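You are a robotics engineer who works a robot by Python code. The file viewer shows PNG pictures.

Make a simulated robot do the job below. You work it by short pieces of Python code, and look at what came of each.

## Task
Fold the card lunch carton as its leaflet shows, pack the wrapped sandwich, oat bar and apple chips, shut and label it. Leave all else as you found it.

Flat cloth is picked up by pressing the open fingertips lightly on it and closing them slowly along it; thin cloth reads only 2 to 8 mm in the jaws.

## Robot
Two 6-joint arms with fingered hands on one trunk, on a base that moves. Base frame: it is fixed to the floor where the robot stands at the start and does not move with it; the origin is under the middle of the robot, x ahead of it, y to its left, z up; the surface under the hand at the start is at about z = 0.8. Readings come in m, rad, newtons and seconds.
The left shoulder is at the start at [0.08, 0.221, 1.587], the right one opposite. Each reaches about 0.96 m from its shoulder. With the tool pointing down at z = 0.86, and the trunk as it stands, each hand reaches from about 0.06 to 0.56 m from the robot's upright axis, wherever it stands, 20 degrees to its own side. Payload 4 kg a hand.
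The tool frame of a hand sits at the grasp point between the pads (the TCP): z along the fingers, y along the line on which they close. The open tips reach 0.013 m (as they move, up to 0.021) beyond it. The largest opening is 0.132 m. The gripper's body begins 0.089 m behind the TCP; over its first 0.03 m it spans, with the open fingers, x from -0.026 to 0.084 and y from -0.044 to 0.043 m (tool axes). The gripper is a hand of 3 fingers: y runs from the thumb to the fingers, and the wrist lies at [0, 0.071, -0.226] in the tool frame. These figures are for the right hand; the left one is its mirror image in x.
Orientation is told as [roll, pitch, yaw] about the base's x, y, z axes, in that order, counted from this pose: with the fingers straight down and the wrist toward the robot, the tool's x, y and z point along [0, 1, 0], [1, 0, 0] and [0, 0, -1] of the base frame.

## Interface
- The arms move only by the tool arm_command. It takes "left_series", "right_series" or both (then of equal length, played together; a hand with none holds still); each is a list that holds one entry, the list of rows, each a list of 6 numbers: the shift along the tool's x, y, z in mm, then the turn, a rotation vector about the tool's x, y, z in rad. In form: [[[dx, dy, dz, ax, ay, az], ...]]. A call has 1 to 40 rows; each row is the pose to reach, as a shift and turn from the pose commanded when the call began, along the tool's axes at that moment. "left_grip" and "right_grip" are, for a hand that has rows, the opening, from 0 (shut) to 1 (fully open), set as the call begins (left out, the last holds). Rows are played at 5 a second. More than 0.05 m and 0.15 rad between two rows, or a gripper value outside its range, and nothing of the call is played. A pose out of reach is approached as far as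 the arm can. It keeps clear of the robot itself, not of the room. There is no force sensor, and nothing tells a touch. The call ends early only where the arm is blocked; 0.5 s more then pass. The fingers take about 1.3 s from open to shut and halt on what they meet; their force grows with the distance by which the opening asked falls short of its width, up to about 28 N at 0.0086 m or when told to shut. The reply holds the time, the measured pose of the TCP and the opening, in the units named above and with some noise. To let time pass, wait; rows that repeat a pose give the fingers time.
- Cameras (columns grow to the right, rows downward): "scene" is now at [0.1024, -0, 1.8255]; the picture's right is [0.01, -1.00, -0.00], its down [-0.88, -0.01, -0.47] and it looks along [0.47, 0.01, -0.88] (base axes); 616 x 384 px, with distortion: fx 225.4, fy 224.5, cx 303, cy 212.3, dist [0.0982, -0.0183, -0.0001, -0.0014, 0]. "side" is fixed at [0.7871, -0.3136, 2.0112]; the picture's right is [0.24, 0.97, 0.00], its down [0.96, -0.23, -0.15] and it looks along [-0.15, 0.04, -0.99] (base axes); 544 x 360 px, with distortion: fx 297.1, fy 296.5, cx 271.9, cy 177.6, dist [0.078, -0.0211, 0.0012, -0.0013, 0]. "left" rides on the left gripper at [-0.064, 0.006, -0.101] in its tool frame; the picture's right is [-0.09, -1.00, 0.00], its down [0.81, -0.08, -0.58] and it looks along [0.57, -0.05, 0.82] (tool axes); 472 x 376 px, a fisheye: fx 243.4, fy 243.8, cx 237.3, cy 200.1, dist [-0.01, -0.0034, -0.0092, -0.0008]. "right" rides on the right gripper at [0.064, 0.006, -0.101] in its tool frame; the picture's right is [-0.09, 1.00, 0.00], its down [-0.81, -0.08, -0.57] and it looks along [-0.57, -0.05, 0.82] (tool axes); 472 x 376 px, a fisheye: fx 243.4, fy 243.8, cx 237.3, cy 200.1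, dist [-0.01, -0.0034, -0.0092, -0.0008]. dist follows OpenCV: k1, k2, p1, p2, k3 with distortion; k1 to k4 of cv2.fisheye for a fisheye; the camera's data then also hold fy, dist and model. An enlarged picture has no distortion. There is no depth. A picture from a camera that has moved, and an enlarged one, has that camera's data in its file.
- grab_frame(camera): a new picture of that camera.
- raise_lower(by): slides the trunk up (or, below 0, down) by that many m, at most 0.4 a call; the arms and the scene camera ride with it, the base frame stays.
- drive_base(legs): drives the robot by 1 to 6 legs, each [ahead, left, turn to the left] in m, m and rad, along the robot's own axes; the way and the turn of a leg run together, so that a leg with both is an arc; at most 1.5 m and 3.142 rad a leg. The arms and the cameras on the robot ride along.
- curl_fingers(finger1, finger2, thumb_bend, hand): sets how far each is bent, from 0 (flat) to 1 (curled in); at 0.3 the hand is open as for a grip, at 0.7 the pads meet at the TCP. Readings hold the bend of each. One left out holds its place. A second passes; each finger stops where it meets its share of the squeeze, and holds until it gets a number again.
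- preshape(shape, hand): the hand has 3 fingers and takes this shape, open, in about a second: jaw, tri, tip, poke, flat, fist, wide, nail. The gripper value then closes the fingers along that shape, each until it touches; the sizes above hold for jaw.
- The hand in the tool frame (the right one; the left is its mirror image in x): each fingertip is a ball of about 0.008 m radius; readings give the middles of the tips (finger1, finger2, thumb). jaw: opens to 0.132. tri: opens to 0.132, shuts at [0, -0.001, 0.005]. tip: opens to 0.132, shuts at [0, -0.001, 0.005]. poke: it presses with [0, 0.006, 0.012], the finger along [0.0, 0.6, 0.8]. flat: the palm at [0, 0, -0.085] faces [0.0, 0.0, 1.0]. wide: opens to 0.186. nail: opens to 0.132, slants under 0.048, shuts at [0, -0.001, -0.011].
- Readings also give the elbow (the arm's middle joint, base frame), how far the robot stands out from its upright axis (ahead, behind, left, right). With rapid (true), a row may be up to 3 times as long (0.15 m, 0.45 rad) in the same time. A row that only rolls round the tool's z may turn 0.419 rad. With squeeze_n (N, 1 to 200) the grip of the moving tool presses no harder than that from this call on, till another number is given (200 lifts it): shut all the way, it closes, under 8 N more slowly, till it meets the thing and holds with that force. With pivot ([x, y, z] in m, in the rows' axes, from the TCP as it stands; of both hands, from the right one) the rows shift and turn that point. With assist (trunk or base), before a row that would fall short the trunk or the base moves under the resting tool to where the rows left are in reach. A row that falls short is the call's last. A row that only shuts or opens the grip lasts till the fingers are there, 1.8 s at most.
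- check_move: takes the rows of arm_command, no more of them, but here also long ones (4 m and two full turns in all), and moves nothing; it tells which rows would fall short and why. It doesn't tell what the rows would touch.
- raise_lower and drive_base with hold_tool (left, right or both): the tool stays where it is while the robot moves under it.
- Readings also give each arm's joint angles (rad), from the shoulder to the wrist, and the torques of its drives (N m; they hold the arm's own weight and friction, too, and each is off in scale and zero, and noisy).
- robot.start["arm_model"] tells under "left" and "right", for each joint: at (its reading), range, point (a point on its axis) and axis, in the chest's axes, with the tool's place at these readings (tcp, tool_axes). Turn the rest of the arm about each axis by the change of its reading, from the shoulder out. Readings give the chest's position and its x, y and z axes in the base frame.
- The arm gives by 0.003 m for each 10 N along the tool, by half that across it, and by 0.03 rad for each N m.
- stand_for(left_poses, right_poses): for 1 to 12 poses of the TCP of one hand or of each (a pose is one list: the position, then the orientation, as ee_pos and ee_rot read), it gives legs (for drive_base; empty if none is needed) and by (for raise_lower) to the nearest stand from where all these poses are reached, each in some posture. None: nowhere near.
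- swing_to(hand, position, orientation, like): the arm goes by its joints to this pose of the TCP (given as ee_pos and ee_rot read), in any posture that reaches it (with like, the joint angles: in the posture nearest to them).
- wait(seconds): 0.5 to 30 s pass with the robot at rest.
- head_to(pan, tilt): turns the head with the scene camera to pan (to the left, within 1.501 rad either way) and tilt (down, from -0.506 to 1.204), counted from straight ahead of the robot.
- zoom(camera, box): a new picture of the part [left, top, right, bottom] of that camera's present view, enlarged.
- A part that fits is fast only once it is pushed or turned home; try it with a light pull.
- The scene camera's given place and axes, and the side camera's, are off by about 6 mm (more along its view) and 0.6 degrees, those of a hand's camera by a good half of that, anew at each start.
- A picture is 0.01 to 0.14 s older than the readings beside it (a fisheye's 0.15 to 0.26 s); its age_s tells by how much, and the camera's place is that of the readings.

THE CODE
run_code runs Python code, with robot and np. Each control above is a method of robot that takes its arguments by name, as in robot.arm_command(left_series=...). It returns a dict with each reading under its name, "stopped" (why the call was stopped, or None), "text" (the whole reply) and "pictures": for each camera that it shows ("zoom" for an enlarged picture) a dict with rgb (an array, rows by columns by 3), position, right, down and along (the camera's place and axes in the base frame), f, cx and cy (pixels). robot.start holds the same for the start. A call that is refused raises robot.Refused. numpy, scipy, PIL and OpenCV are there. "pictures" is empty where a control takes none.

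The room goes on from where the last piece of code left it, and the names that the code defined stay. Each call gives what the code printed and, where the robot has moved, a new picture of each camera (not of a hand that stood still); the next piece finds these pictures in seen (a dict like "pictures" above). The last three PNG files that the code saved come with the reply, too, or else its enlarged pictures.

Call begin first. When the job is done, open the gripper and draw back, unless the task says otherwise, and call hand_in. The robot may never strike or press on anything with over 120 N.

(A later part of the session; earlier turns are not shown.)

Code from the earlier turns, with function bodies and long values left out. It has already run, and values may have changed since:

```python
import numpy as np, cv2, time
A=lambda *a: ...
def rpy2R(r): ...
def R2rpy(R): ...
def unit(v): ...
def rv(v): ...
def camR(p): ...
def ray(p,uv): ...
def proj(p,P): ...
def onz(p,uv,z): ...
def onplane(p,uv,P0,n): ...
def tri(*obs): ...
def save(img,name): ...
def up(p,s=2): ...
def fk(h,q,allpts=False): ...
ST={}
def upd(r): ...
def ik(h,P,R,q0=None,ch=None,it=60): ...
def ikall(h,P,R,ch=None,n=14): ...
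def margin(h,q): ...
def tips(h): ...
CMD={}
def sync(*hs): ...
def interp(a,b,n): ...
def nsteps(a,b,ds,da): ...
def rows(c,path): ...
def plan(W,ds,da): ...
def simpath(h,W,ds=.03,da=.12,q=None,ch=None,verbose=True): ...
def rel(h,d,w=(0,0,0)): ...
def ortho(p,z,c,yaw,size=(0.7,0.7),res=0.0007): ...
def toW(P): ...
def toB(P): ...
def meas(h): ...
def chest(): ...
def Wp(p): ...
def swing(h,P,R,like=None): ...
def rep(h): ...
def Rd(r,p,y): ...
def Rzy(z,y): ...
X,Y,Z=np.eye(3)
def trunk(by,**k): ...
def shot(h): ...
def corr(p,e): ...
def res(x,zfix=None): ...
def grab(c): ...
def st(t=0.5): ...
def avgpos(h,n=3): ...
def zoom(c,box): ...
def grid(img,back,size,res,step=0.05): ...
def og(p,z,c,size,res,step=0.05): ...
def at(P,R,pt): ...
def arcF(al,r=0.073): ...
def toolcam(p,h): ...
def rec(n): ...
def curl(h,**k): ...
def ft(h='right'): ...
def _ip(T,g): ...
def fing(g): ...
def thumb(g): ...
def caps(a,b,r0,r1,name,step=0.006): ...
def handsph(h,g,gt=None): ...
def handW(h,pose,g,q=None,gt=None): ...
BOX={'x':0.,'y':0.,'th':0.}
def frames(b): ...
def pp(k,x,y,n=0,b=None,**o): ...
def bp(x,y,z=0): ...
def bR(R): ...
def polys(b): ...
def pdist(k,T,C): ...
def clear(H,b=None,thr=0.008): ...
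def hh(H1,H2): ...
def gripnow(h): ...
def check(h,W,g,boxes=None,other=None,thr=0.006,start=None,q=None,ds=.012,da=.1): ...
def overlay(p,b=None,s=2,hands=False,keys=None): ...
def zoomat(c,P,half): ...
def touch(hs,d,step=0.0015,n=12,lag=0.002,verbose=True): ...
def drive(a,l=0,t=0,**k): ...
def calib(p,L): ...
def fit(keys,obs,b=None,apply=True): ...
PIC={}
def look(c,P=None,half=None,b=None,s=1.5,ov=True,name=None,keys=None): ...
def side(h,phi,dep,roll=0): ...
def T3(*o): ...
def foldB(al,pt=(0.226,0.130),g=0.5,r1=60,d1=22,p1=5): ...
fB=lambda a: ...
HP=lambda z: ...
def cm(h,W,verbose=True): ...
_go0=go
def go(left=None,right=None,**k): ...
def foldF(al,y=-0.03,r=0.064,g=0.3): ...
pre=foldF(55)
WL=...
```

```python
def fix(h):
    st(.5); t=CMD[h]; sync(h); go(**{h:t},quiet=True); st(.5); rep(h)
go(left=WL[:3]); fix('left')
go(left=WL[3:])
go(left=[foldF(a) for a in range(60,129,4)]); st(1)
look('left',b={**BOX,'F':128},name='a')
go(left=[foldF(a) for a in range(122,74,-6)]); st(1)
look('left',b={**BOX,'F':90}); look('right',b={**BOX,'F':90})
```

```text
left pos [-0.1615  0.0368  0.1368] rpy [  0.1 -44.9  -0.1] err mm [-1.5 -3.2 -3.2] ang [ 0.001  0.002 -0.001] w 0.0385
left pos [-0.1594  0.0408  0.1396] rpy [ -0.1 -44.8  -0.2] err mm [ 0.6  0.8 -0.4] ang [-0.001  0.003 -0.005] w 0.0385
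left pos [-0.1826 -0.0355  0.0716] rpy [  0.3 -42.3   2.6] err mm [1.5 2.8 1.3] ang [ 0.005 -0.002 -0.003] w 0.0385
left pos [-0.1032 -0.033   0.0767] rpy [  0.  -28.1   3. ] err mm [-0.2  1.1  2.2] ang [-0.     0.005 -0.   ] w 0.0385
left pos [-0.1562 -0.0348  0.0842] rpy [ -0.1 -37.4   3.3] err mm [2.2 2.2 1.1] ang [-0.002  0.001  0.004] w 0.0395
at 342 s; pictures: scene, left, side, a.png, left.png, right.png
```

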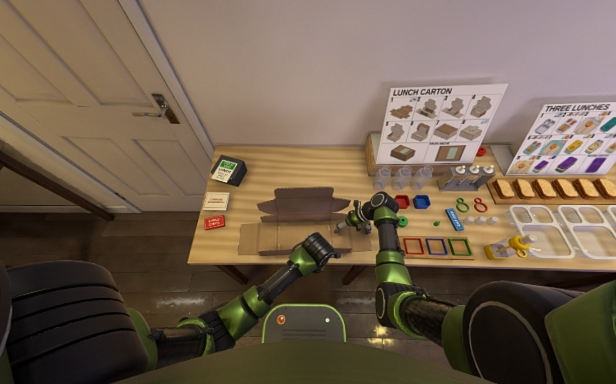

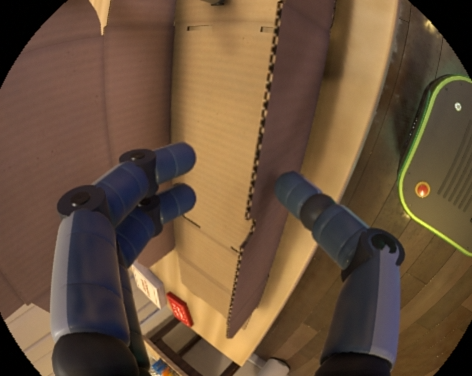

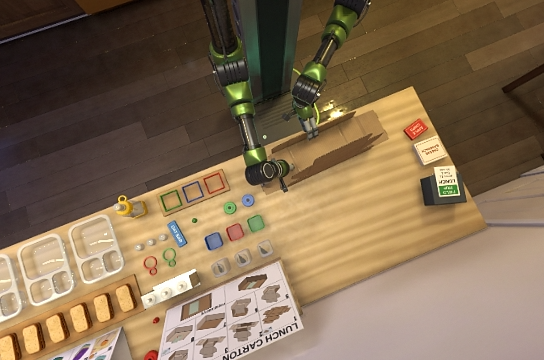

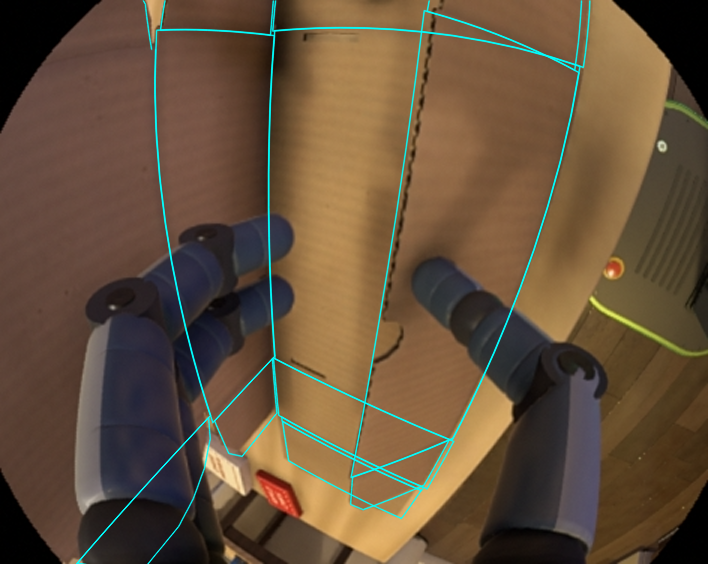

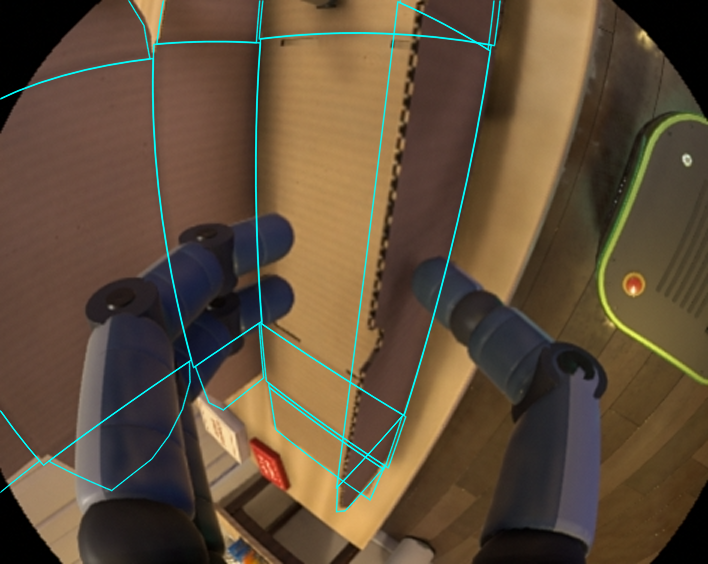

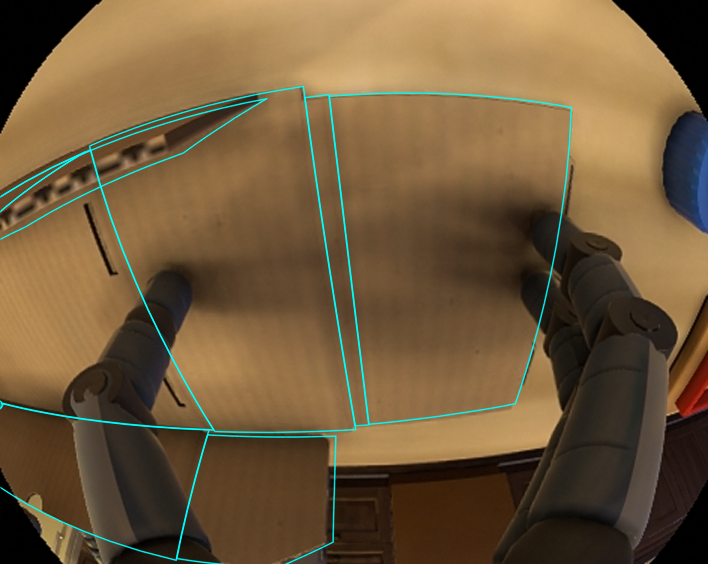

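```python
FT=((-.155,-.1),(-.155,.1))
fit(['F'],[(PIC['left'],1.5,'F',FT,(403,150)),(PIC['left'],1.5,'F',FT,(378,290)),(PIC['left'],1.5,'F',FT,(358,410))])
go(left=[foldF(a) for a in list(range(85,131,5))+[134]]); st(1)
go(left=[foldF(a) for a in range(128,74,-6)]); st(1)
look('left',b={**BOX,'F':90})
```

```text
{'F': 85.4292} res [ 0.8 -0.3 -0.5]
left pos [-0.0975 -0.0332  0.0723] rpy [  0.2 -27.6   2.9] err mm [-0.2  0.6  1.6] ang [ 0.002  0.007 -0.001] w 0.0394
left pos [-0.1556 -0.035   0.0843] rpy [ -0.  -37.4   3. ] err mm [2.8 1.9 1.2] ang [-0.     0.001 -0.   ] w 0.0396
at 349 s; pictures: scene, side, left.png
```

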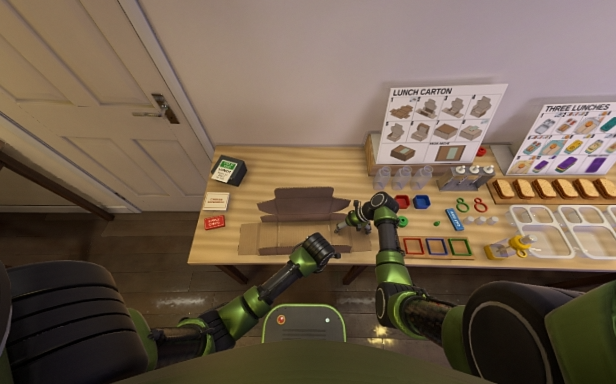

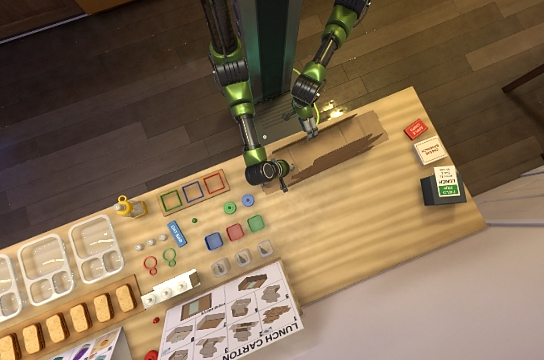

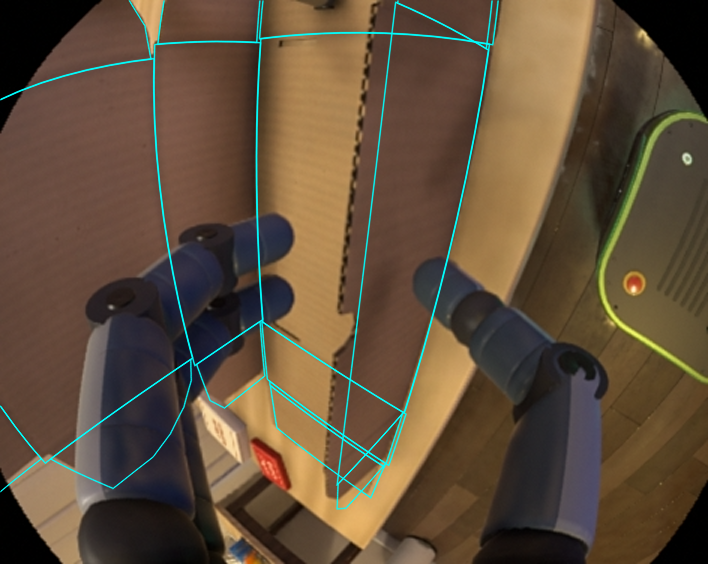

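```python
fit(['F'],[(PIC['left'],1.5,'F',FT,(361,150)),(PIC['left'],1.5,'F',FT,(344,290)),(PIC['left'],1.5,'F',FT,(333,410))])
def openF(al,y=-0.03,r=0.064,g=0.3):
    return at(pp('F',-0.0765-r,y,0.0095,F=al),bR(Rd(0,-25,0)),fing(g))
W=[openF(a) for a in range(112,61,-5)]
check('left',W,.3,boxes=[{'F':min(a,97)} for a in range(112,61,-5)],ds=1,da=1)
go(left=W); st(1); look('left',b={**BOX,'F':62},name='a')
go(left=[openF(a) for a in range(70,111,8)]); st(1)
look('left',b={**BOX,'F':90})
```

```text
{'F': 94.8906} res [ 0.7 -0.3 -0.5]
left ikerr 0.0000 margin 0.23 jump 0.17 q [-0.86 -0.11  0.    1.71  0.21 -1.75  0.94] hands 100 ftip/tprox {'ftip-F': '-0@3', 'fmid-F': '5@3'}
left pos [-0.2055 -0.0365  0.0556] rpy [  0.2 -25.3   3.1] err mm [1.7 3.  0.8] ang [ 0.004 -0.004  0.003] w 0.0402
left pos [-0.1533 -0.0347  0.0525] rpy [  0.3 -25.3   3.1] err mm [1.5 2.1 1.8] ang [ 0.006 -0.004  0.004] w 0.0398
at 356 s; pictures: scene, left, side, a.png, left.png
```

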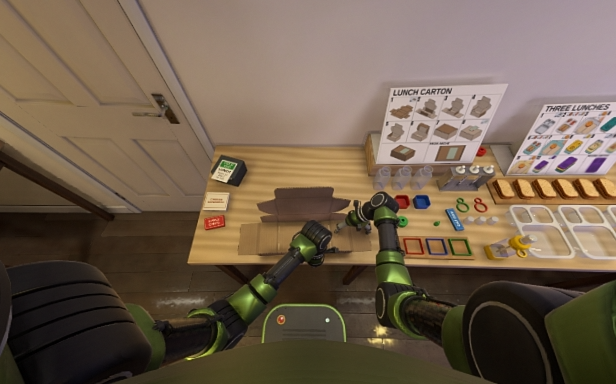

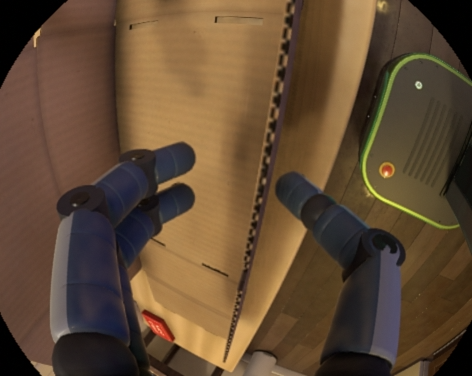

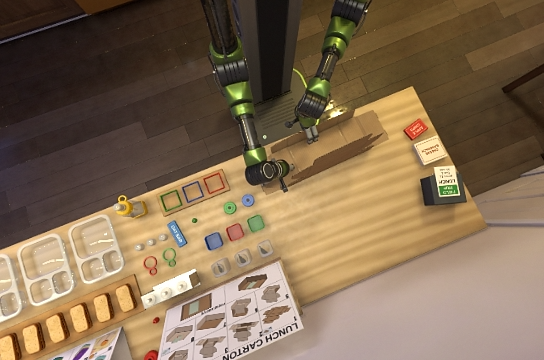

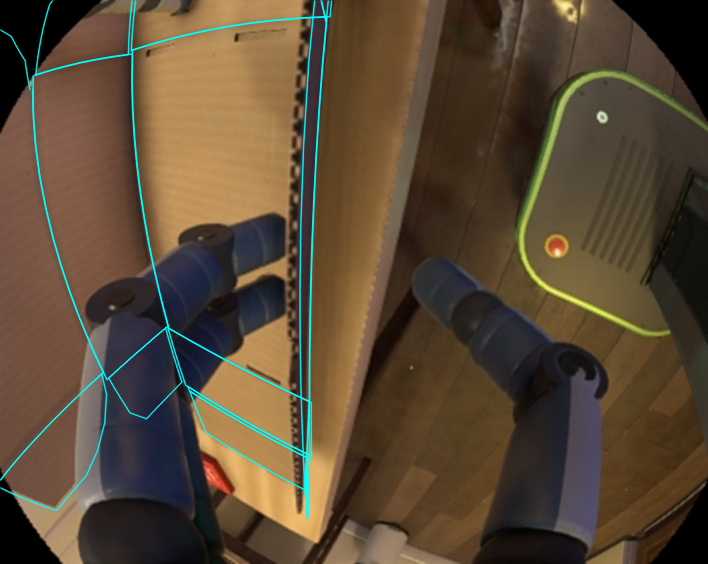

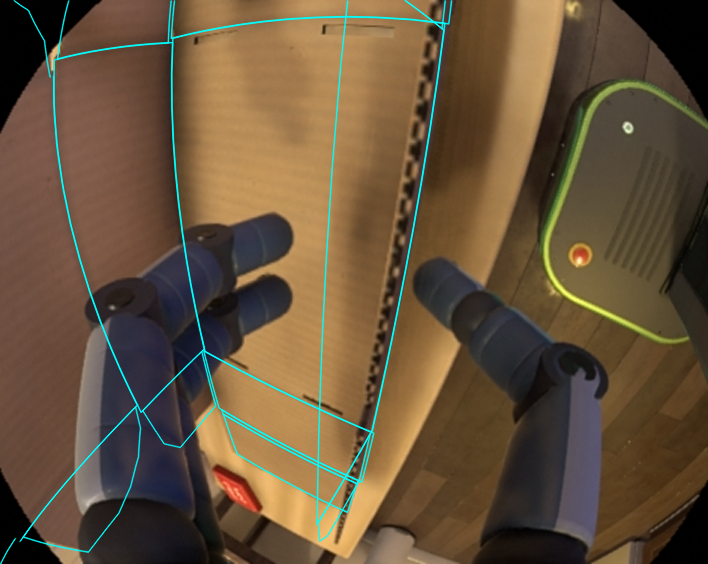

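```python
from scipy.ndimage import map_coordinates, gaussian_filter1d
def scan(p,k,edge,rng,key=None,b=None,show=True):
    key=key or k; g=p['rgb'].astype(float).mean(2); sc=[]
    for a in rng:
        R,t=frames({**(b or BOX),key:a})[k]
        Q=np.linspace(A(*edge[0],0),A(*edge[1],0),240)@R.T+t; uv=proj(p,Q)
        ok=(uv[:,0]>1)&(uv[:,0]<g.shape[1]-2)&(uv[:,1]>1)&(uv[:,1]<g.shape[0]-2)
        if ok.sum()<30: sc.append(0); continue
        v=map_coordinates(g,[uv[ok,1],uv[ok,0]],order=1); hp=np.abs(v-gaussian_filter1d(v,8)); sc.append(np.median(hp))
    sc=gaussian_filter1d(A(sc),1.0); i=sc.argmax()
    if show: print(key,'=',round(float(rng[i]),1),'score %.1f / %.1f'%(sc[i],np.median(sc)))
    return float(rng[i])
FE=((-.155,-.1),(-.155,-.02))
scan(PIC['left'],'F',FE,np.arange(60,110,.5))
for m in(120,123,126,129,132):
    go(left=[foldF(a) for a in list(range(80,m,8))+[m]],quiet=True); st(.5)
    a1=scan(grab('left'),'F',FE,np.arange(100,140,.5))
    go(left=[foldF(a) for a in range(m-8,72,-8)],quiet=True); st(1)
    BOX['F']=scan(grab('left'),'F',FE,np.arange(60,110,.5))
    if BOX['F']>86.5: break
look('left')
```

```text
F = 78.5 score 16.6 / 1.3
F = 119.0 score 10.8 / 1.1
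F = 89.0 score 15.4 / 1.1
at 361 s; pictures: scene, left, side, left.png
```

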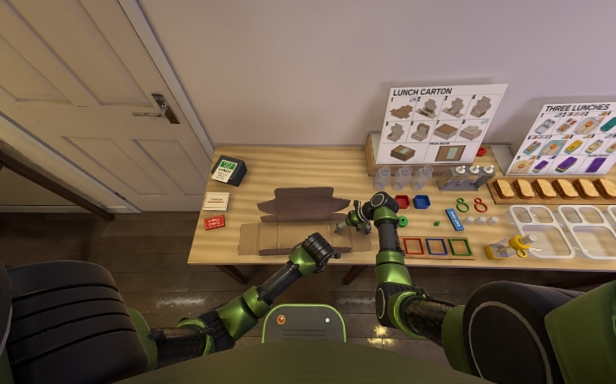

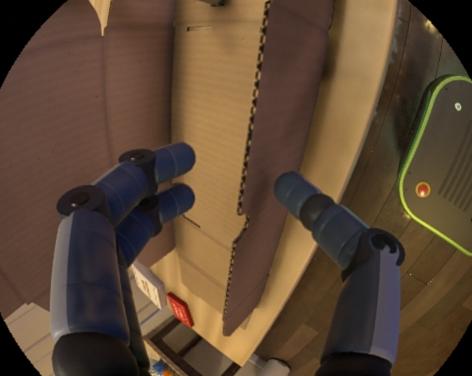

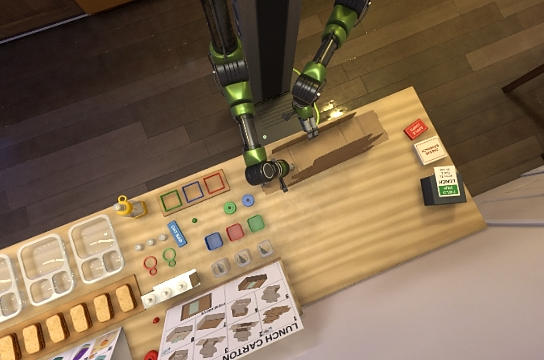

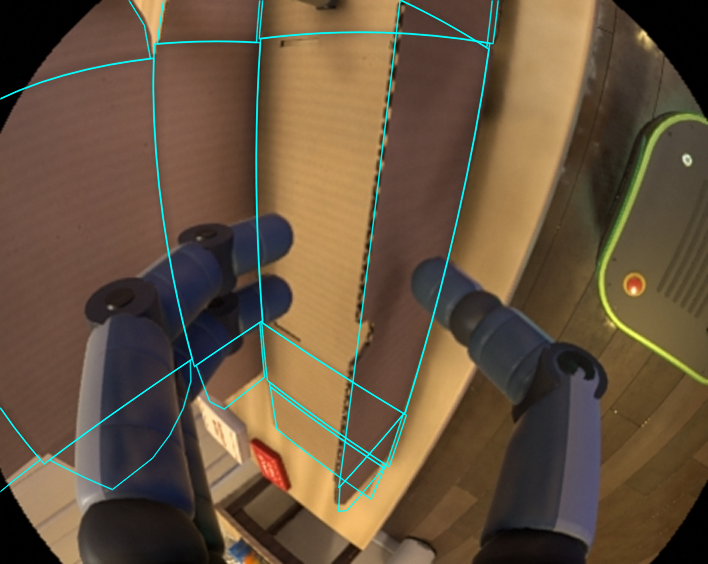

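```python
TE=((.379,-.075),(.379,.075))
def getB(): 
    p=zoomat('side',bp(0.07,0,0.25),45); return scan(p,'T',TE,np.arange(60,110,.25),key='B')
print(getB())
def openB(al,y=-0.03,r=0.105,g=0.3):
    return at(pp('L',0.0765+r,y,0.0095,B=al),bR(Rd(0,-45,0)),fing(g))
W=[rel('left',(0,0,0.045),(0,-.1,0)),openB(104)]
check('left',W+[openB(90),openB(76)],.3,boxes=[{},{},{'B':90},{'B':76}])
go(left=W,quiet=True)
for m in(80,77,74,71):
    go(left=[openB(a) for a in list(range(96,m,-4))+[m]],quiet=True); st(.5); a1=getB()
    go(left=[openB(a) for a in range(m+4,102,4)],quiet=True); st(1.5)
    BOX['B']=getB()
    if BOX['B']<88.5: break
look('side',half=60)
```

```text
B = 92.5 score 16.8 / 0.9
92.5
left ikerr 0.0000 margin 0.30 jump 0.04 q [-0.64  0.1   0.    1.49 -0.05 -1.53  0.7 ] hands 53 cam/palm {'ttip-F': '5@1', 'tmid-F': '1@1', 'tprox-F': '0@1', 'ftip-L': '0@3'}
B = 80.2 score 18.0 / 1.6
B = 83.5 score 17.9 / 1.4
at 368 s; pictures: scene, left, side, side.png
```

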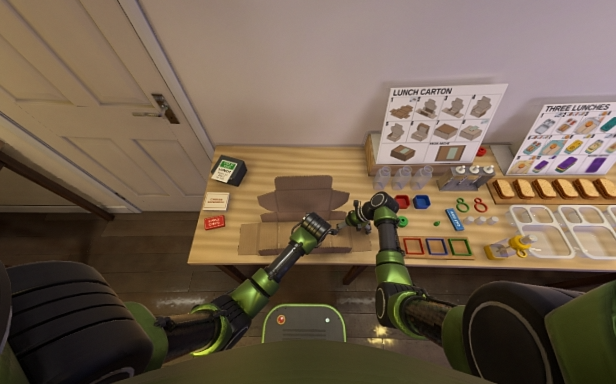

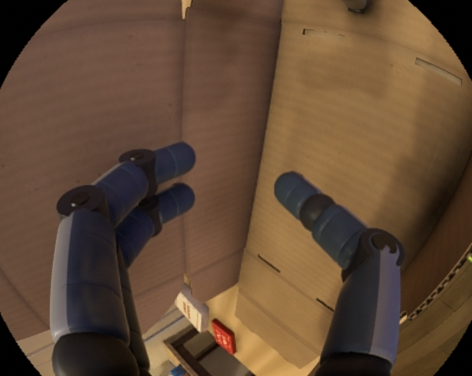

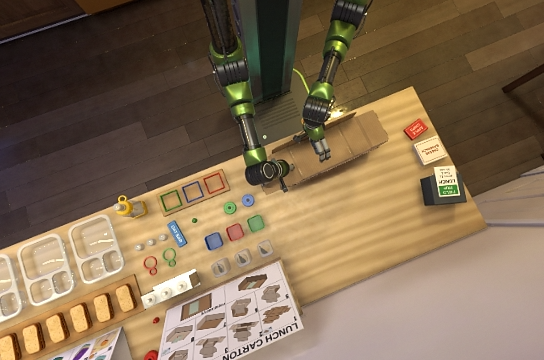

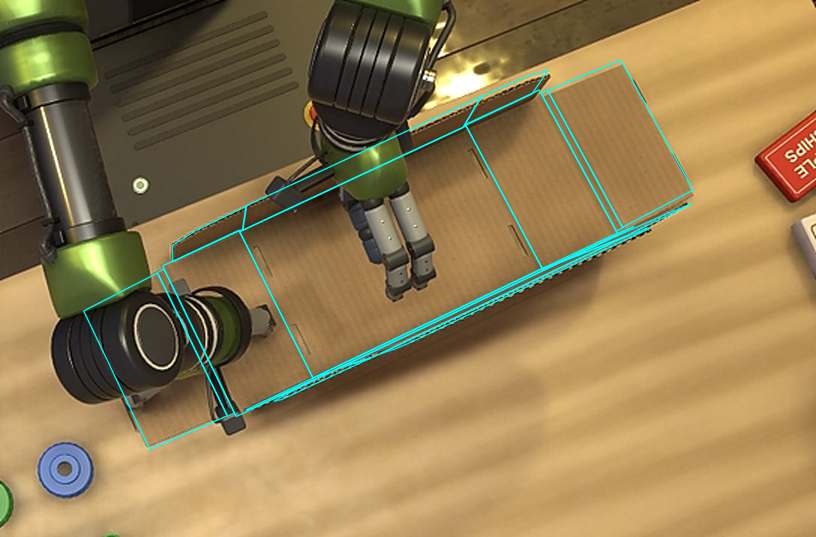

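```python
def contact(h,R,g,k,xy,b,sgn=-1,ref=(0,0,0.004),t=0.0013,gt=None):
    T=frames({**BOX,**b}); Rk,tk=T[k]; n=sgn*Rk[:,2]; P=Rk@A(*xy,0)+tk+0.06*n-R@A(ref)
    for i in range(60):
        C,r,nm=handW(h,(P,R),g,gt=gt); d=(pdist(k,T,C)-r-t).min()
        if d<1e-4: break
        P=P-n*min(d,0.01)
    return (P,R)
def earpose(h,k,e,r=0.052,z=0.03,dep=45,g=0.03):
    m=1 if h=='left' else -1; s=-1 if 'F' in k else 1
    phi=np.interp(e,[0,90],[15,0]) if s<0 else np.interp(e,[0,90],[-6,0])
    return contact(h,bR(side(h,phi,dep)),g,k,(s*(0.0765+z),m*(0.116+r)),{k:e})
BOX['B']=82.5
es=[-12]+list(range(0,121,10))
PF=[earpose('left','eFl',e) for e in es]; PB=[earpose('left','eBl',e) for e in es]
WL=[rel('left',(-0.03,0,0.05)),(A(-0.11,0.12,0.17),Rd(0,-42,-15)),(A(-0.14,0.22,0.15),Rd(0,-45,-55)),(PF[0][0]+A(0,0.01,0.09),PF[0][1]),PF[0]]
q=check('left',WL,.03); cm('left',WL+PF)
check('left',PF,.03,boxes=[{'eFl':max(e,0)} for e in es],start=PF[0],q=q,ds=1,da=1)
check('left',PB,.03,boxes=[{'eBl':max(e,0),'eFl':88} for e in es],start=PB[0],q=q,ds=1,da=1)
print(A([p[0] for p in PF])[[0,4,8,-1]],A([p[0] for p in PB])[[0,4,8,-1]])
```

```text
left ikerr 0.0000 margin 0.19 jump 0.15 q [ 0.2  -0.39  0.    1.8   0.09 -1.4  -1.46] hands 76 cam/neck {}
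left every row is in reach
left ikerr 0.0000 margin 0.54 jump 0.04 q [ 0.01 -0.09  0.    1.55  0.09 -1.46 -1.53] hands 230 ftip/tmid {'fmid-eFl': '0@1', 'ftip-eFl': '0@5'}
left ikerr 0.0000 margin 0.54 jump 0.86 q [ 0.01  0.03  0.    1.44  0.09 -1.47 -1.53] hands 228 ftip/tmid {'fmid-eBl': '0@3', 'ftip-eBl': '0@8'}
[[-0.204   0.1555  0.0332]
 [-0.1645  0.1686  0.0339]
 [-0.1268  0.1505  0.0346]
 [-0.1103  0.1076  0.0348]] [[ 0.0273  0.1667  0.0285]
 [-0.0151  0.1781  0.0339]
 [-0.0527  0.1549  0.039 ]
 [-0.0643  0.1097  0.0409]]
at 368 s; pictures: scene, side
```

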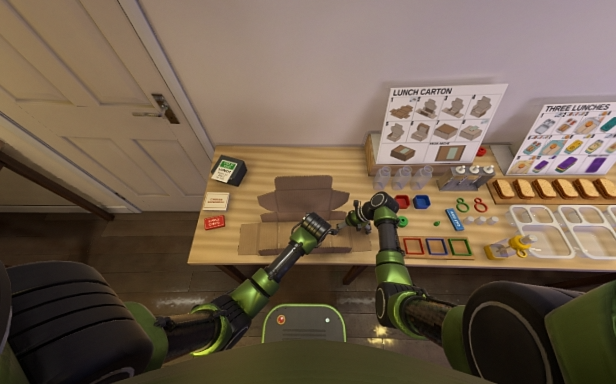

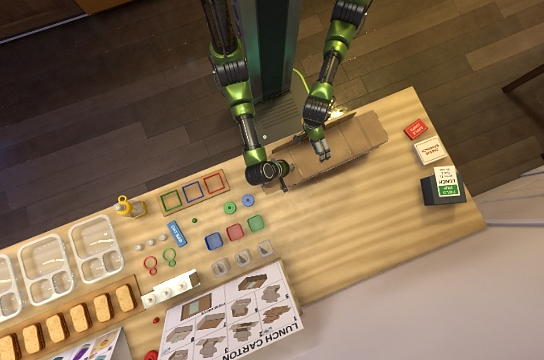

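```python
go(left=WL[:2],quiet=True); go(left=WL[2:],lg=0.03); 
PF=[earpose('left','eFl',e) for e in list(range(0,111,10))+[116]]
go(left=PF,ds=0.012); st(.7)
ET=lambda k:(( (-1 if 'F' in k else 1)*.154,(1 if k[-1]=='l' else -1)*.125),((-1 if 'F' in k else 1)*.151,(1 if k[-1]=='l' else -1)*.165))
look('left',b={**BOX,'eFl':116},name='a')
go(left=[rel('left',(-0.003,0.025,0)),rel('left',(-0.003,0.06,0.02))],ds=0.012); st(1)
look('left',b={**BOX,'eFl':88}); look('side',half=40,P=bp(0,0.1,0.04),b={**BOX,'eFl':88})
```

```text
left pos [-0.2016  0.1556  0.0334] rpy [  0.4 -45.  -72.2] err mm [2.4 0.  0.2] ang [ 0.001 -0.005  0.002] w 0.0045
left pos [-0.1083  0.1137  0.0365] rpy [  0.2 -45.  -87.1] err mm [2.1 2.6 1.7] ang [-0.    -0.002 -0.   ] w 0.0039
left pos [-0.1102  0.1732  0.0572] rpy [  0.2 -45.  -87. ] err mm [3.2 2.1 2.4] ang [-0.    -0.002  0.002] w 0.0046
at 381 s; pictures: scene, left, side, a.png, left.png, side.png
```

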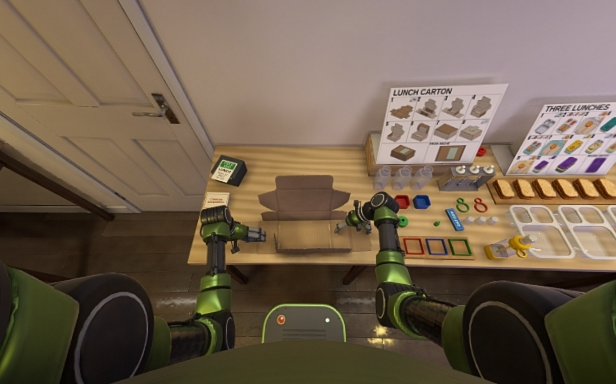

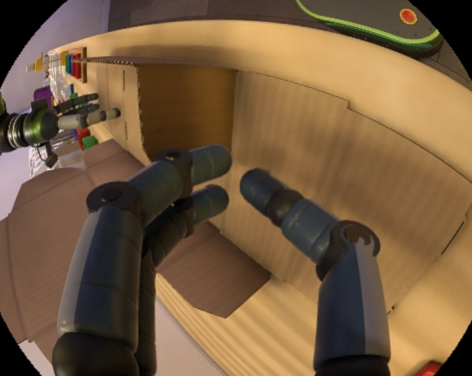

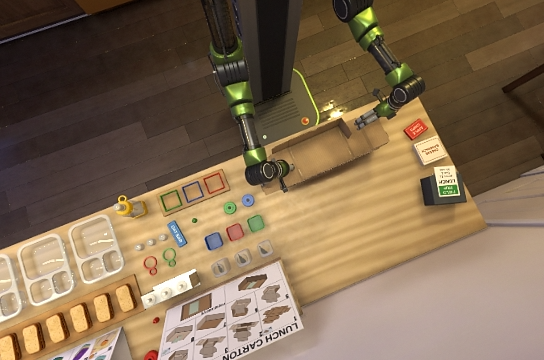

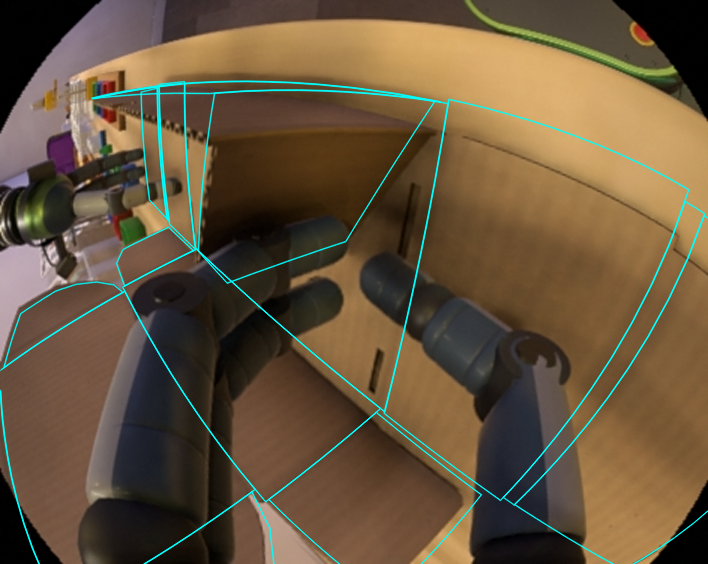

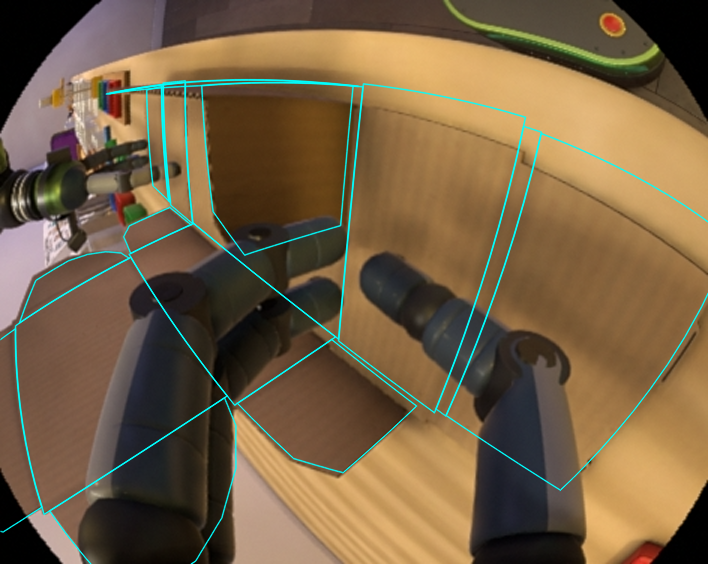

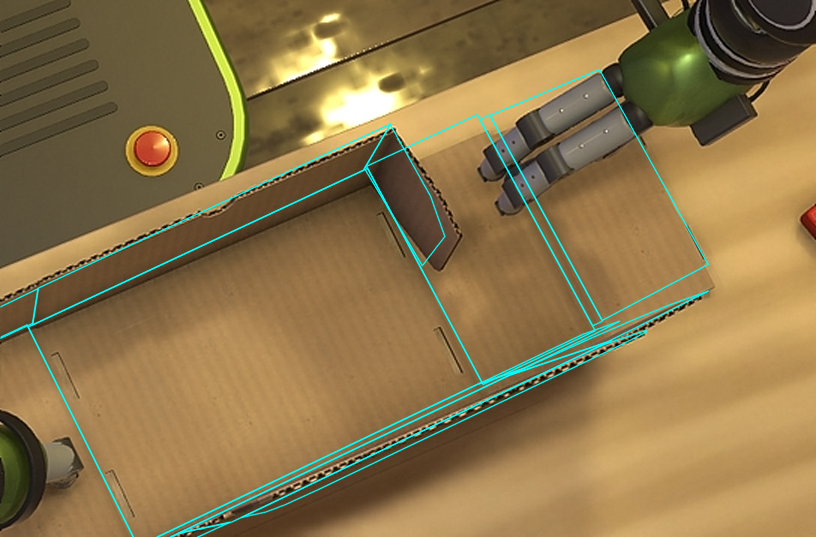

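```python
p=PIC['side']; SL={'LB':(.0405,.112),'LF':(-.0405,.112),'RB':(.0405,-.112),'RF':(-.0405,-.112)}
BOX['eFl']=83
fit(['x','y','th','F','eFl'],[(p,1.5,'base',SL['LB'],(448,350)),(p,1.5,'base',SL['LF'],(391,235)),(p,1.5,'base',SL['RB'],(120,493)),(p,1.5,'base',SL['RF'],(66,375)),(p,1.5,'il',(.071,.282),(714,287)),(p,1.5,'F',FT,(100,258)),(p,1.5,'F',FT,(300,167)),(p,1.5,'eFl',(-.081,.188),(441,270))])
BOX['B']=getB()
es=[-14]+list(range(0,111,10))+[118]
PB=[earpose('left','eBl',e) for e in es]
WL=[(bp(0.0,0.25,0.045),CMD['left'][1]),(bp(0.115,0.24,0.04),PB[0][1]),PB[0]]
check('left',WL,.03)
```

```text
{'x': -0.0777, 'y': -0.0036, 'th': 1.2211, 'F': 85.1742, 'eFl': 81.391} res [-0.   0.   0.  -0.1  0.1  0.   0.2 -0.  -0.   0.2 -0.4 -0.1 -0.2  0.3  0.2 -1.4  1.4 -0.2 -0.   0. ]
B = 84.0 score 20.9 / 1.1
left ikerr 0.0000 margin 0.47 jump 0.08 q [ 0.11  0.43  0.    0.86  0.09 -1.31 -1.78] hands 293 ftip/ttip {}
at 381 s; pictures: 500_zoom.png
```

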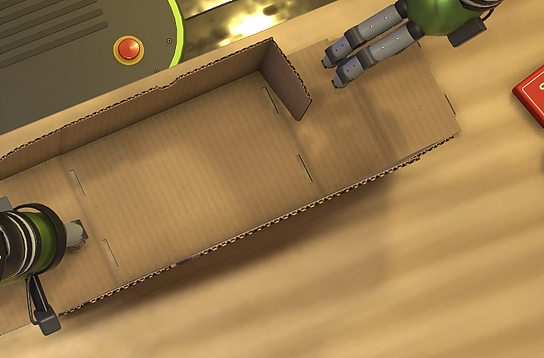

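```python
go(left=WL)
PB=[earpose('left','eBl',e) for e in list(range(0,121,10))]
go(left=PB,ds=0.012); st(.7)
look('side',half=40,P=bp(0,0.1,0.04),b={**BOX,'eBl':120},name='a')
go(left=[rel('left',(0.003,0.03,0)),rel('left',(0.0,0.08,0.02))],ds=0.012); st(1)
BOX['eBl']=85
look('side',half=40,P=bp(0,0.05,0.04),ov=False); look('scene',half=36,P=bp(0,0.05,0.04))
```

```text
left pos [0.0413 0.1641 0.031 ] rpy [ -0.1 -45.  -94.6] err mm [3.1 2.6 1.5] ang [0.001 0.001 0.002] w 0.0045
left pos [-0.0525  0.1116  0.04  ] rpy [  0.6 -44.9 -88.9] err mm [3.5 3.1 0.5] ang [ 0.003 -0.008  0.005] w 0.004
left pos [-0.0561  0.1909  0.0604] rpy [  0.3 -45.  -89.2] err mm [-0.1  2.4  0.9] ang [ 0.    -0.004 -0.002] w 0.0042
at 391 s; pictures: scene, left, side, a.png, side.png, scene.png
```

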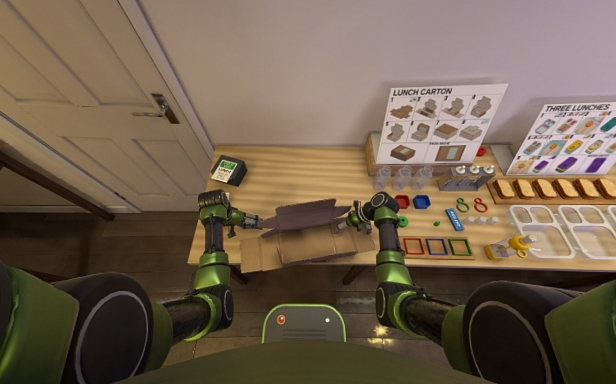

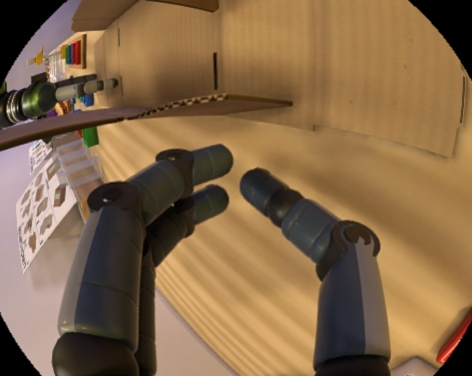

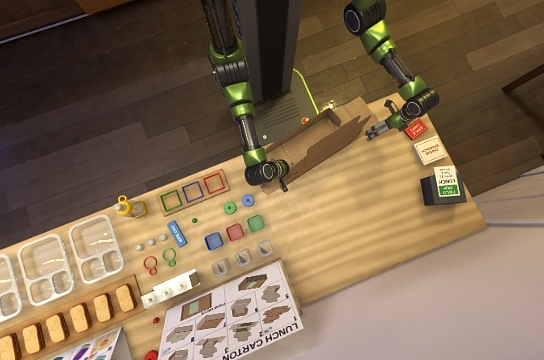

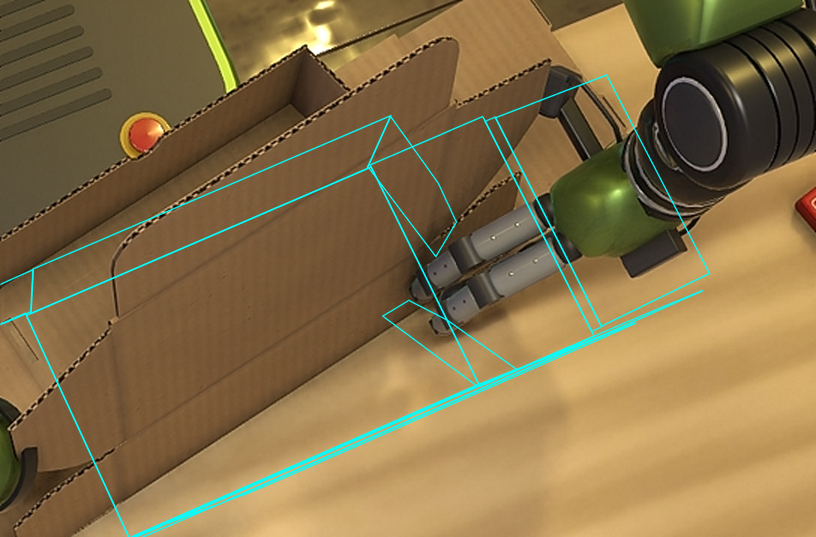

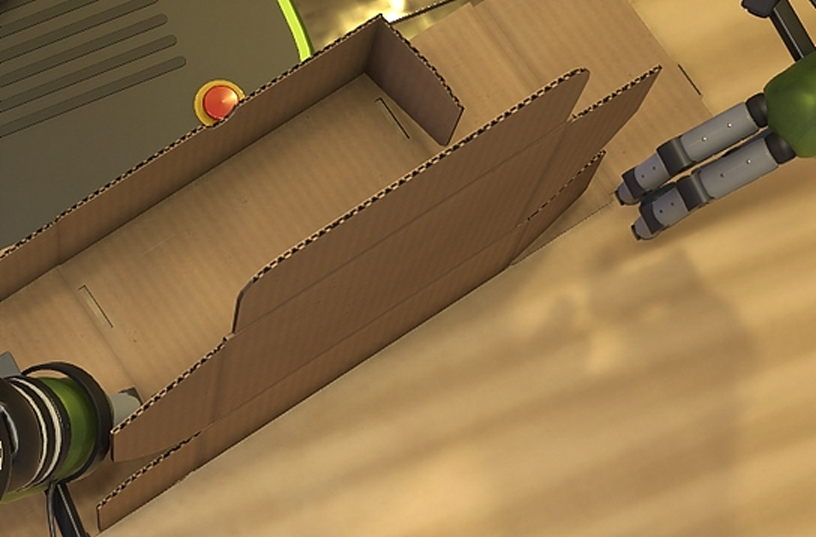

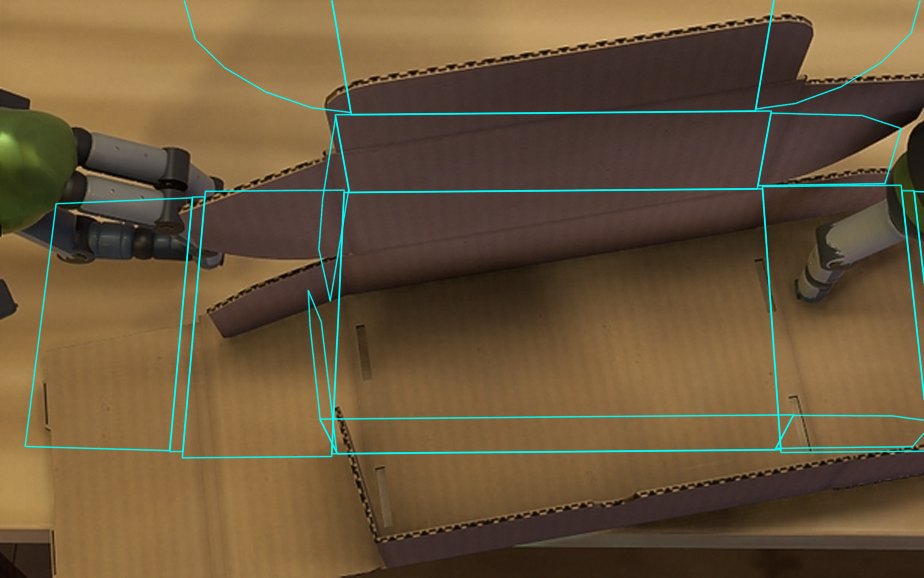

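```python
BOX.update(eBl=10,B=100,th=11,x=-0.115)
p=PIC['side']; s_=PIC['scene']
fit(['x','y','th','F','eFl','eBl','B'],[(p,1.5,'base',SL['LF'],(394,118)),(p,1.5,'base',SL['RF'],(96,306)),(s_,1.5,'base',SL['LB'],(364,352)),(s_,1.5,'base',SL['LF'],(384,497)),(s_,1.5,'base',SL['RB'],(765,285)),(s_,1.5,'base',SL['RF'],(800,423)),
 (p,1.5,'F',FT,(100,190)),(p,1.5,'F',FT,(300,66)),(p,1.5,'eFl',(-.081,.188),(446,146)),(s_,1.5,'eBl',(.081,.188),(225,337)),(s_,1.5,'eBl',(.138,.188),(207,313)),(p,1.5,'T',TE,(400,181)),(s_,1.5,'T',TE,(560,51))])
go(left=[rel('left',(0.0,0.06,0.03))],quiet=True)
look('side',half=60); look('right')
```

```text
{'x': -0.1185, 'y': -0.0169, 'th': 10.3679, 'F': 85.3515, 'eFl': 80.5838, 'eBl': 13.7537, 'B': 96.8849} res [-0.1 -2.5 -0.8  0.4 -1.8 -0.3  0.8  0.8  0.4  1.3  1.4  0.5 -0.5  0.3 -0.2 -0.9  1.  -0.4  0.5 -0.4 -0.5 -0.2  0.  -0.9  0.9 -0.2  0.4  0.2  0.2 -1.7  1.7]
at 392 s; pictures: scene, left, side, side.png, right.png
```

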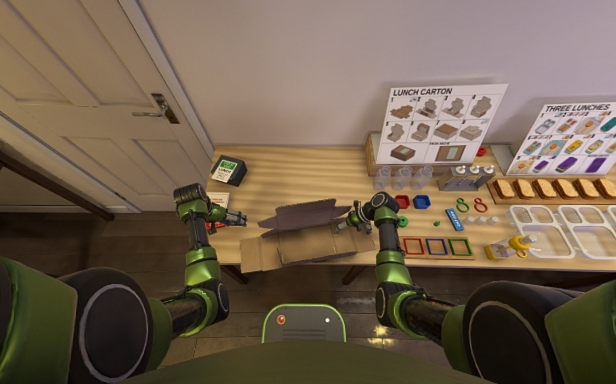

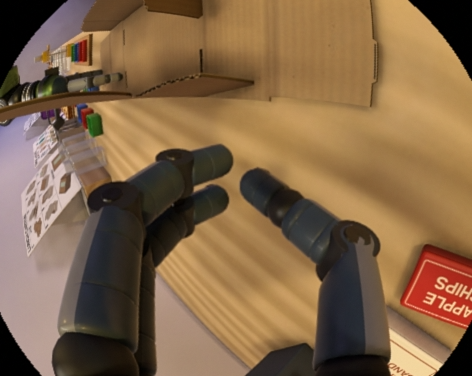

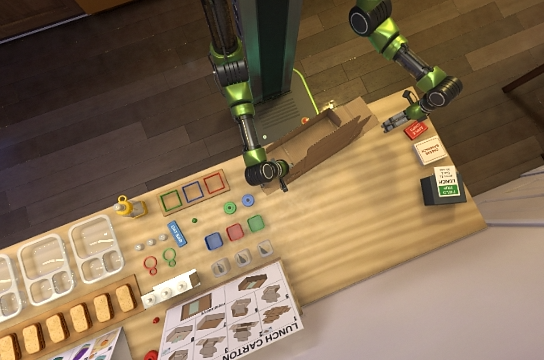

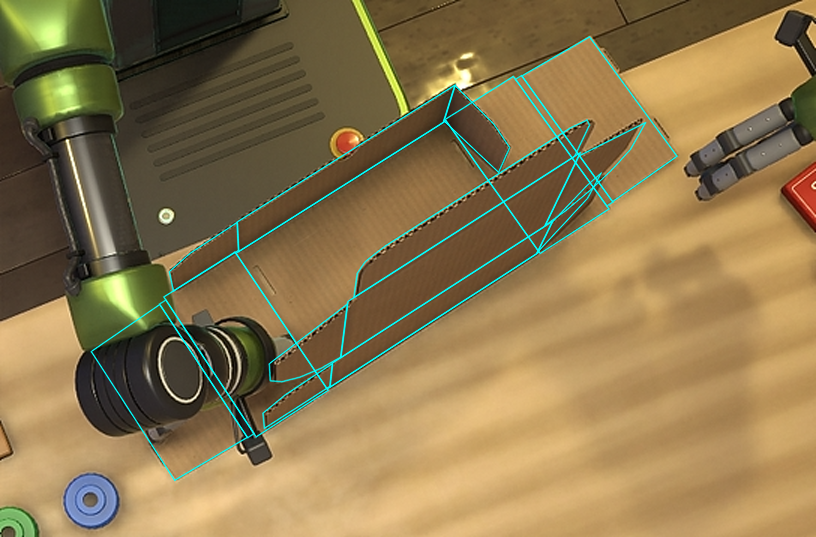

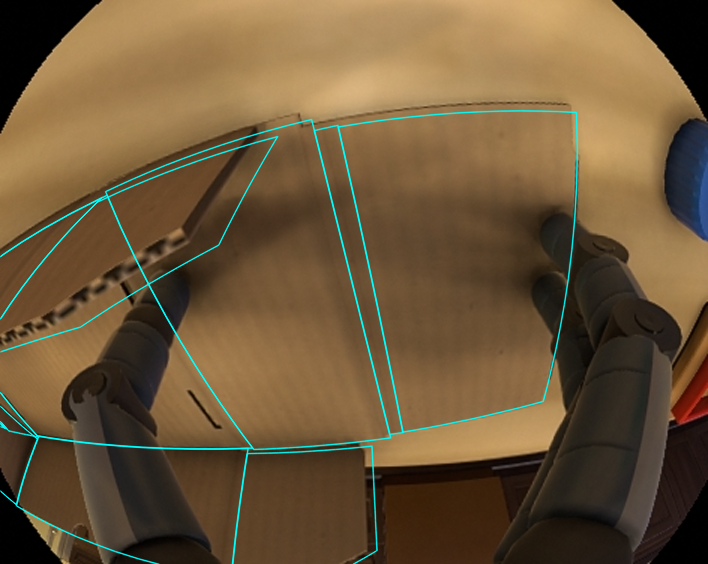

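```python
def brace(B,y,z=0.009,g=0.52,pit=-45):
    R=bR(Rd(0,pit,0)); d=Rd(0,pit,0)@(fing(g)-thumb(g)); zf=z+d[2]
    xf=0.0765+zf/np.tan(np.radians(B))-0.0095
    return at(bp(xf-d[0],y,z),R,thumb(g))
def earpose(h,k,e,r=0.054,g=0.03,zlow=0.006,verbose=False,lean0=25,dep0=58):
    m=1 if h=='left' else -1; s=-1 if 'F' in k else 1
    lean=s*np.interp(e,[0,20,75],[lean0,lean0,0]); dep=np.interp(e,[0,50,100],[dep0,dep0-5,42])
    R=bR(rv([0,np.radians(lean),0])@side(h,0,dep))
    C,rr,nm=handW(h,(A(0,0,0),R),g); zc=zlow+0.002-(C[:,2]-rr).min()+(R@A(0,0,.004))[2]
    P=contact(h,R,g,k,(s*(0.0765+zc),m*(0.116+r)),{k:e})
    C,rr,nm=handW(h,P,g); P=(P[0]+Z*(zlow+0.002-(C[:,2]-rr).min()),R)
    if verbose:
        C,rr,nm=handW(h,P,g); d=pdist(k,frames({**BOX,k:e}),C)-rr; i=d.argmin(); print(e,nm[i],'z %.3f d %.4f'%(C[i,2],d[i]))
    return P
BR=brace(85,0.0)
WL=[(bp(0.03,0.28,0.15),bR(side('left',25,45))),(bp(-0.03,0.18,0.17),bR(Rd(0,-42,-20))),(bp(-0.04,0.02,0.15),bR(Rd(0,-42,0))),(BR[0]+bR(np.eye(3))@A(-0.025,0.01,0.03),BR[1]),(BR[0]+A(0,0,0.012),BR[1])]
ql=check('left',WL,.52); cm('left',WL)
HO=handW('left',BR,.52,ql); print(clear(HO,{**BOX,'B':85}))
B0=BOX['B']; BOX['B']=86
es=[-15]+list(range(0,121,15))
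PB=[earpose('right','eBr',e,verbose=True) for e in es]
q0=ikall('right',*PB[0]); print(q0)
check('right',PB,.03,boxes=[{'eBr':max(e,0)} for e in es],start=PB[0],ds=1,da=1,other=HO)
BOX['B']=B0
```

```text
left ikerr 0.0000 margin 0.21 jump 0.18 q [-0.73 -0.03  0.    1.55 -0.07 -1.47  0.93] hands 79 cam/palm {'tmid-F': '-2@3', 'tprox-F': '-3@3', 'ftip-L': '-9@4', 'ftip-B': '-3@4', 'fmid-L': '-8@4'}
left left hand would fall short: row 2 (row 2: the arm would meet the robot's body; short by 0.076 m and 0.524 rad; another posture of the arm reaches the last pose; with assist the robot looks for a place from which the rows are in reach)
{'ttip-base': np.float64(-0.001), 'ftip-B': np.float64(0.0003766938891239186), 'ftip-L': np.float64(0.005081652091134855), 'ttip-table': np.float64(0.0010000000000000009)}
-15 ftip z 0.030 d 0.0012
0 ftip z 0.030 d 0.0013
15 ftip z 0.031 d 0.0013
30 ftip z 0.031 d 0.0014
45 ftip z 0.030 d 0.0014
60 fmid z 0.055 d 0.0014
75 ftip z 0.029 d 0.0014
90 ftip z 0.030 d 0.0013
105 ftip z 0.031 d 0.0012
120 ftip z 0.031 d 0.0011
[]
right ikerr 1.5128 margin 0.00 jump 3.36 q [-0.61  2.16  0.    0.03  0.88  1.72  3.  ] hands 45 fprox/cam {'ftip-eBr': '0@9', 'fmid-eBr': '0@5', 'ttip-or': '6@3', 'ttip-base': '6@9'}
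at 392 s; pictures: scene, side
```

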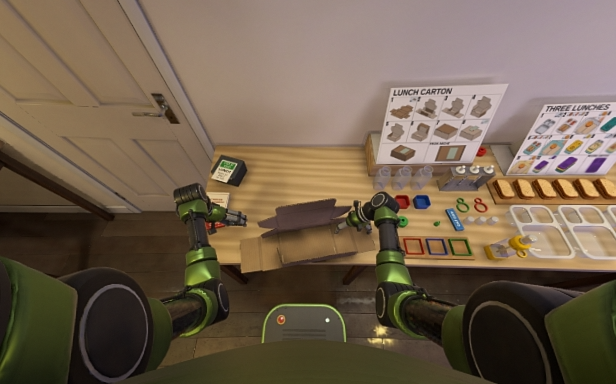

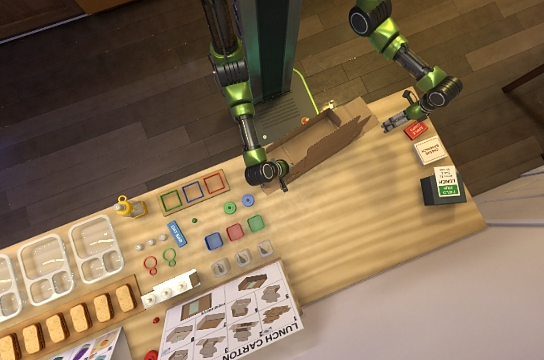

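```python
go(right=[rel('right',(-0.008,0,0.012)),rel('right',(-0.035,-0.01,0.05))],ds=0.012,quiet=True)
drive(-0.06)
HP=lambda z:(bp(0.0,-0.208,z),bR(Rd(0,0,-90)))
q=check('right',[HP(0.06),HP(0.025)],0.88)
BR=brace(85,0.0,pit=-42)
WL=[(bp(0.02,0.27,0.15),bR(side('left',30,45))),(bp(-0.02,0.18,0.17),bR(Rd(0,-42,-20))),(bp(-0.03,0.01,0.15),bR(Rd(0,-42,0))),(BR[0]+bR(np.eye(3))@A(-0.014,0.0,0.04),BR[1]),(BR[0]+A(0,0,0.012),BR[1])]
ql=check('left',WL,.52,other=handW('right',HP(.015),.88,q)); cm('left',WL)
HO=handW('left',BR,.52,ql); print(clear(HO,{**BOX,'B':85}))
B0=BOX['B']; BOX['B']=86
for l0,d0 in((0,45),(10,48),(15,45)):
    PB=[earpose('right','eBr',e,lean0=l0,dep0=d0,verbose=(l0==10)) for e in es]
    q0=ikall('right',*PB[0],n=6); print(q0)
    if q0: check('right',PB,.03,boxes=[{'eBr':max(e,0)} for e in es],start=PB[0],ds=1,da=1,other=HO,q=min(q0,key=lambda q:q[5]))
BOX['B']=B0
```

```text
None [-0.5897 -0.002   0.6944]
right ikerr 0.0000 margin 0.25 jump 0.05 q [ 0.14  0.22  0.    1.2   0.66 -1.67  1.22] hands 367 forearm/forearm {}
left ikerr 0.0000 margin 0.20 jump 0.15 q [-0.63  0.1   0.    1.41 -0.03 -1.49  0.82] hands 73 cam/palm {'ftip-L': '-10@4', 'fmid-L': '-9@4', 'ftip-B': '-5@4', 'fprox-L': '5@4'}
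left every row is in reach
{'ttip-base': np.float64(-0.001), 'ftip-B': np.float64(0.00037669388912391164), 'ftip-L': np.float64(0.005985289684892353), 'ttip-table': np.float64(0.0010000000000000009)}
[]
-15 ftip z 0.031 d 0.0012
0 ftip z 0.031 d 0.0013
15 ftip z 0.032 d 0.0013
30 ftip z 0.032 d 0.0014
45 ftip z 0.032 d 0.0014
60 ftip z 0.031 d 0.0014
75 ftip z 0.031 d 0.0014
90 ftip z 0.031 d 0.0013
105 ftip z 0.031 d 0.0012
120 ftip z 0.031 d 0.0011
[]
[]
at 395 s; pictures: scene, right, left, side
```

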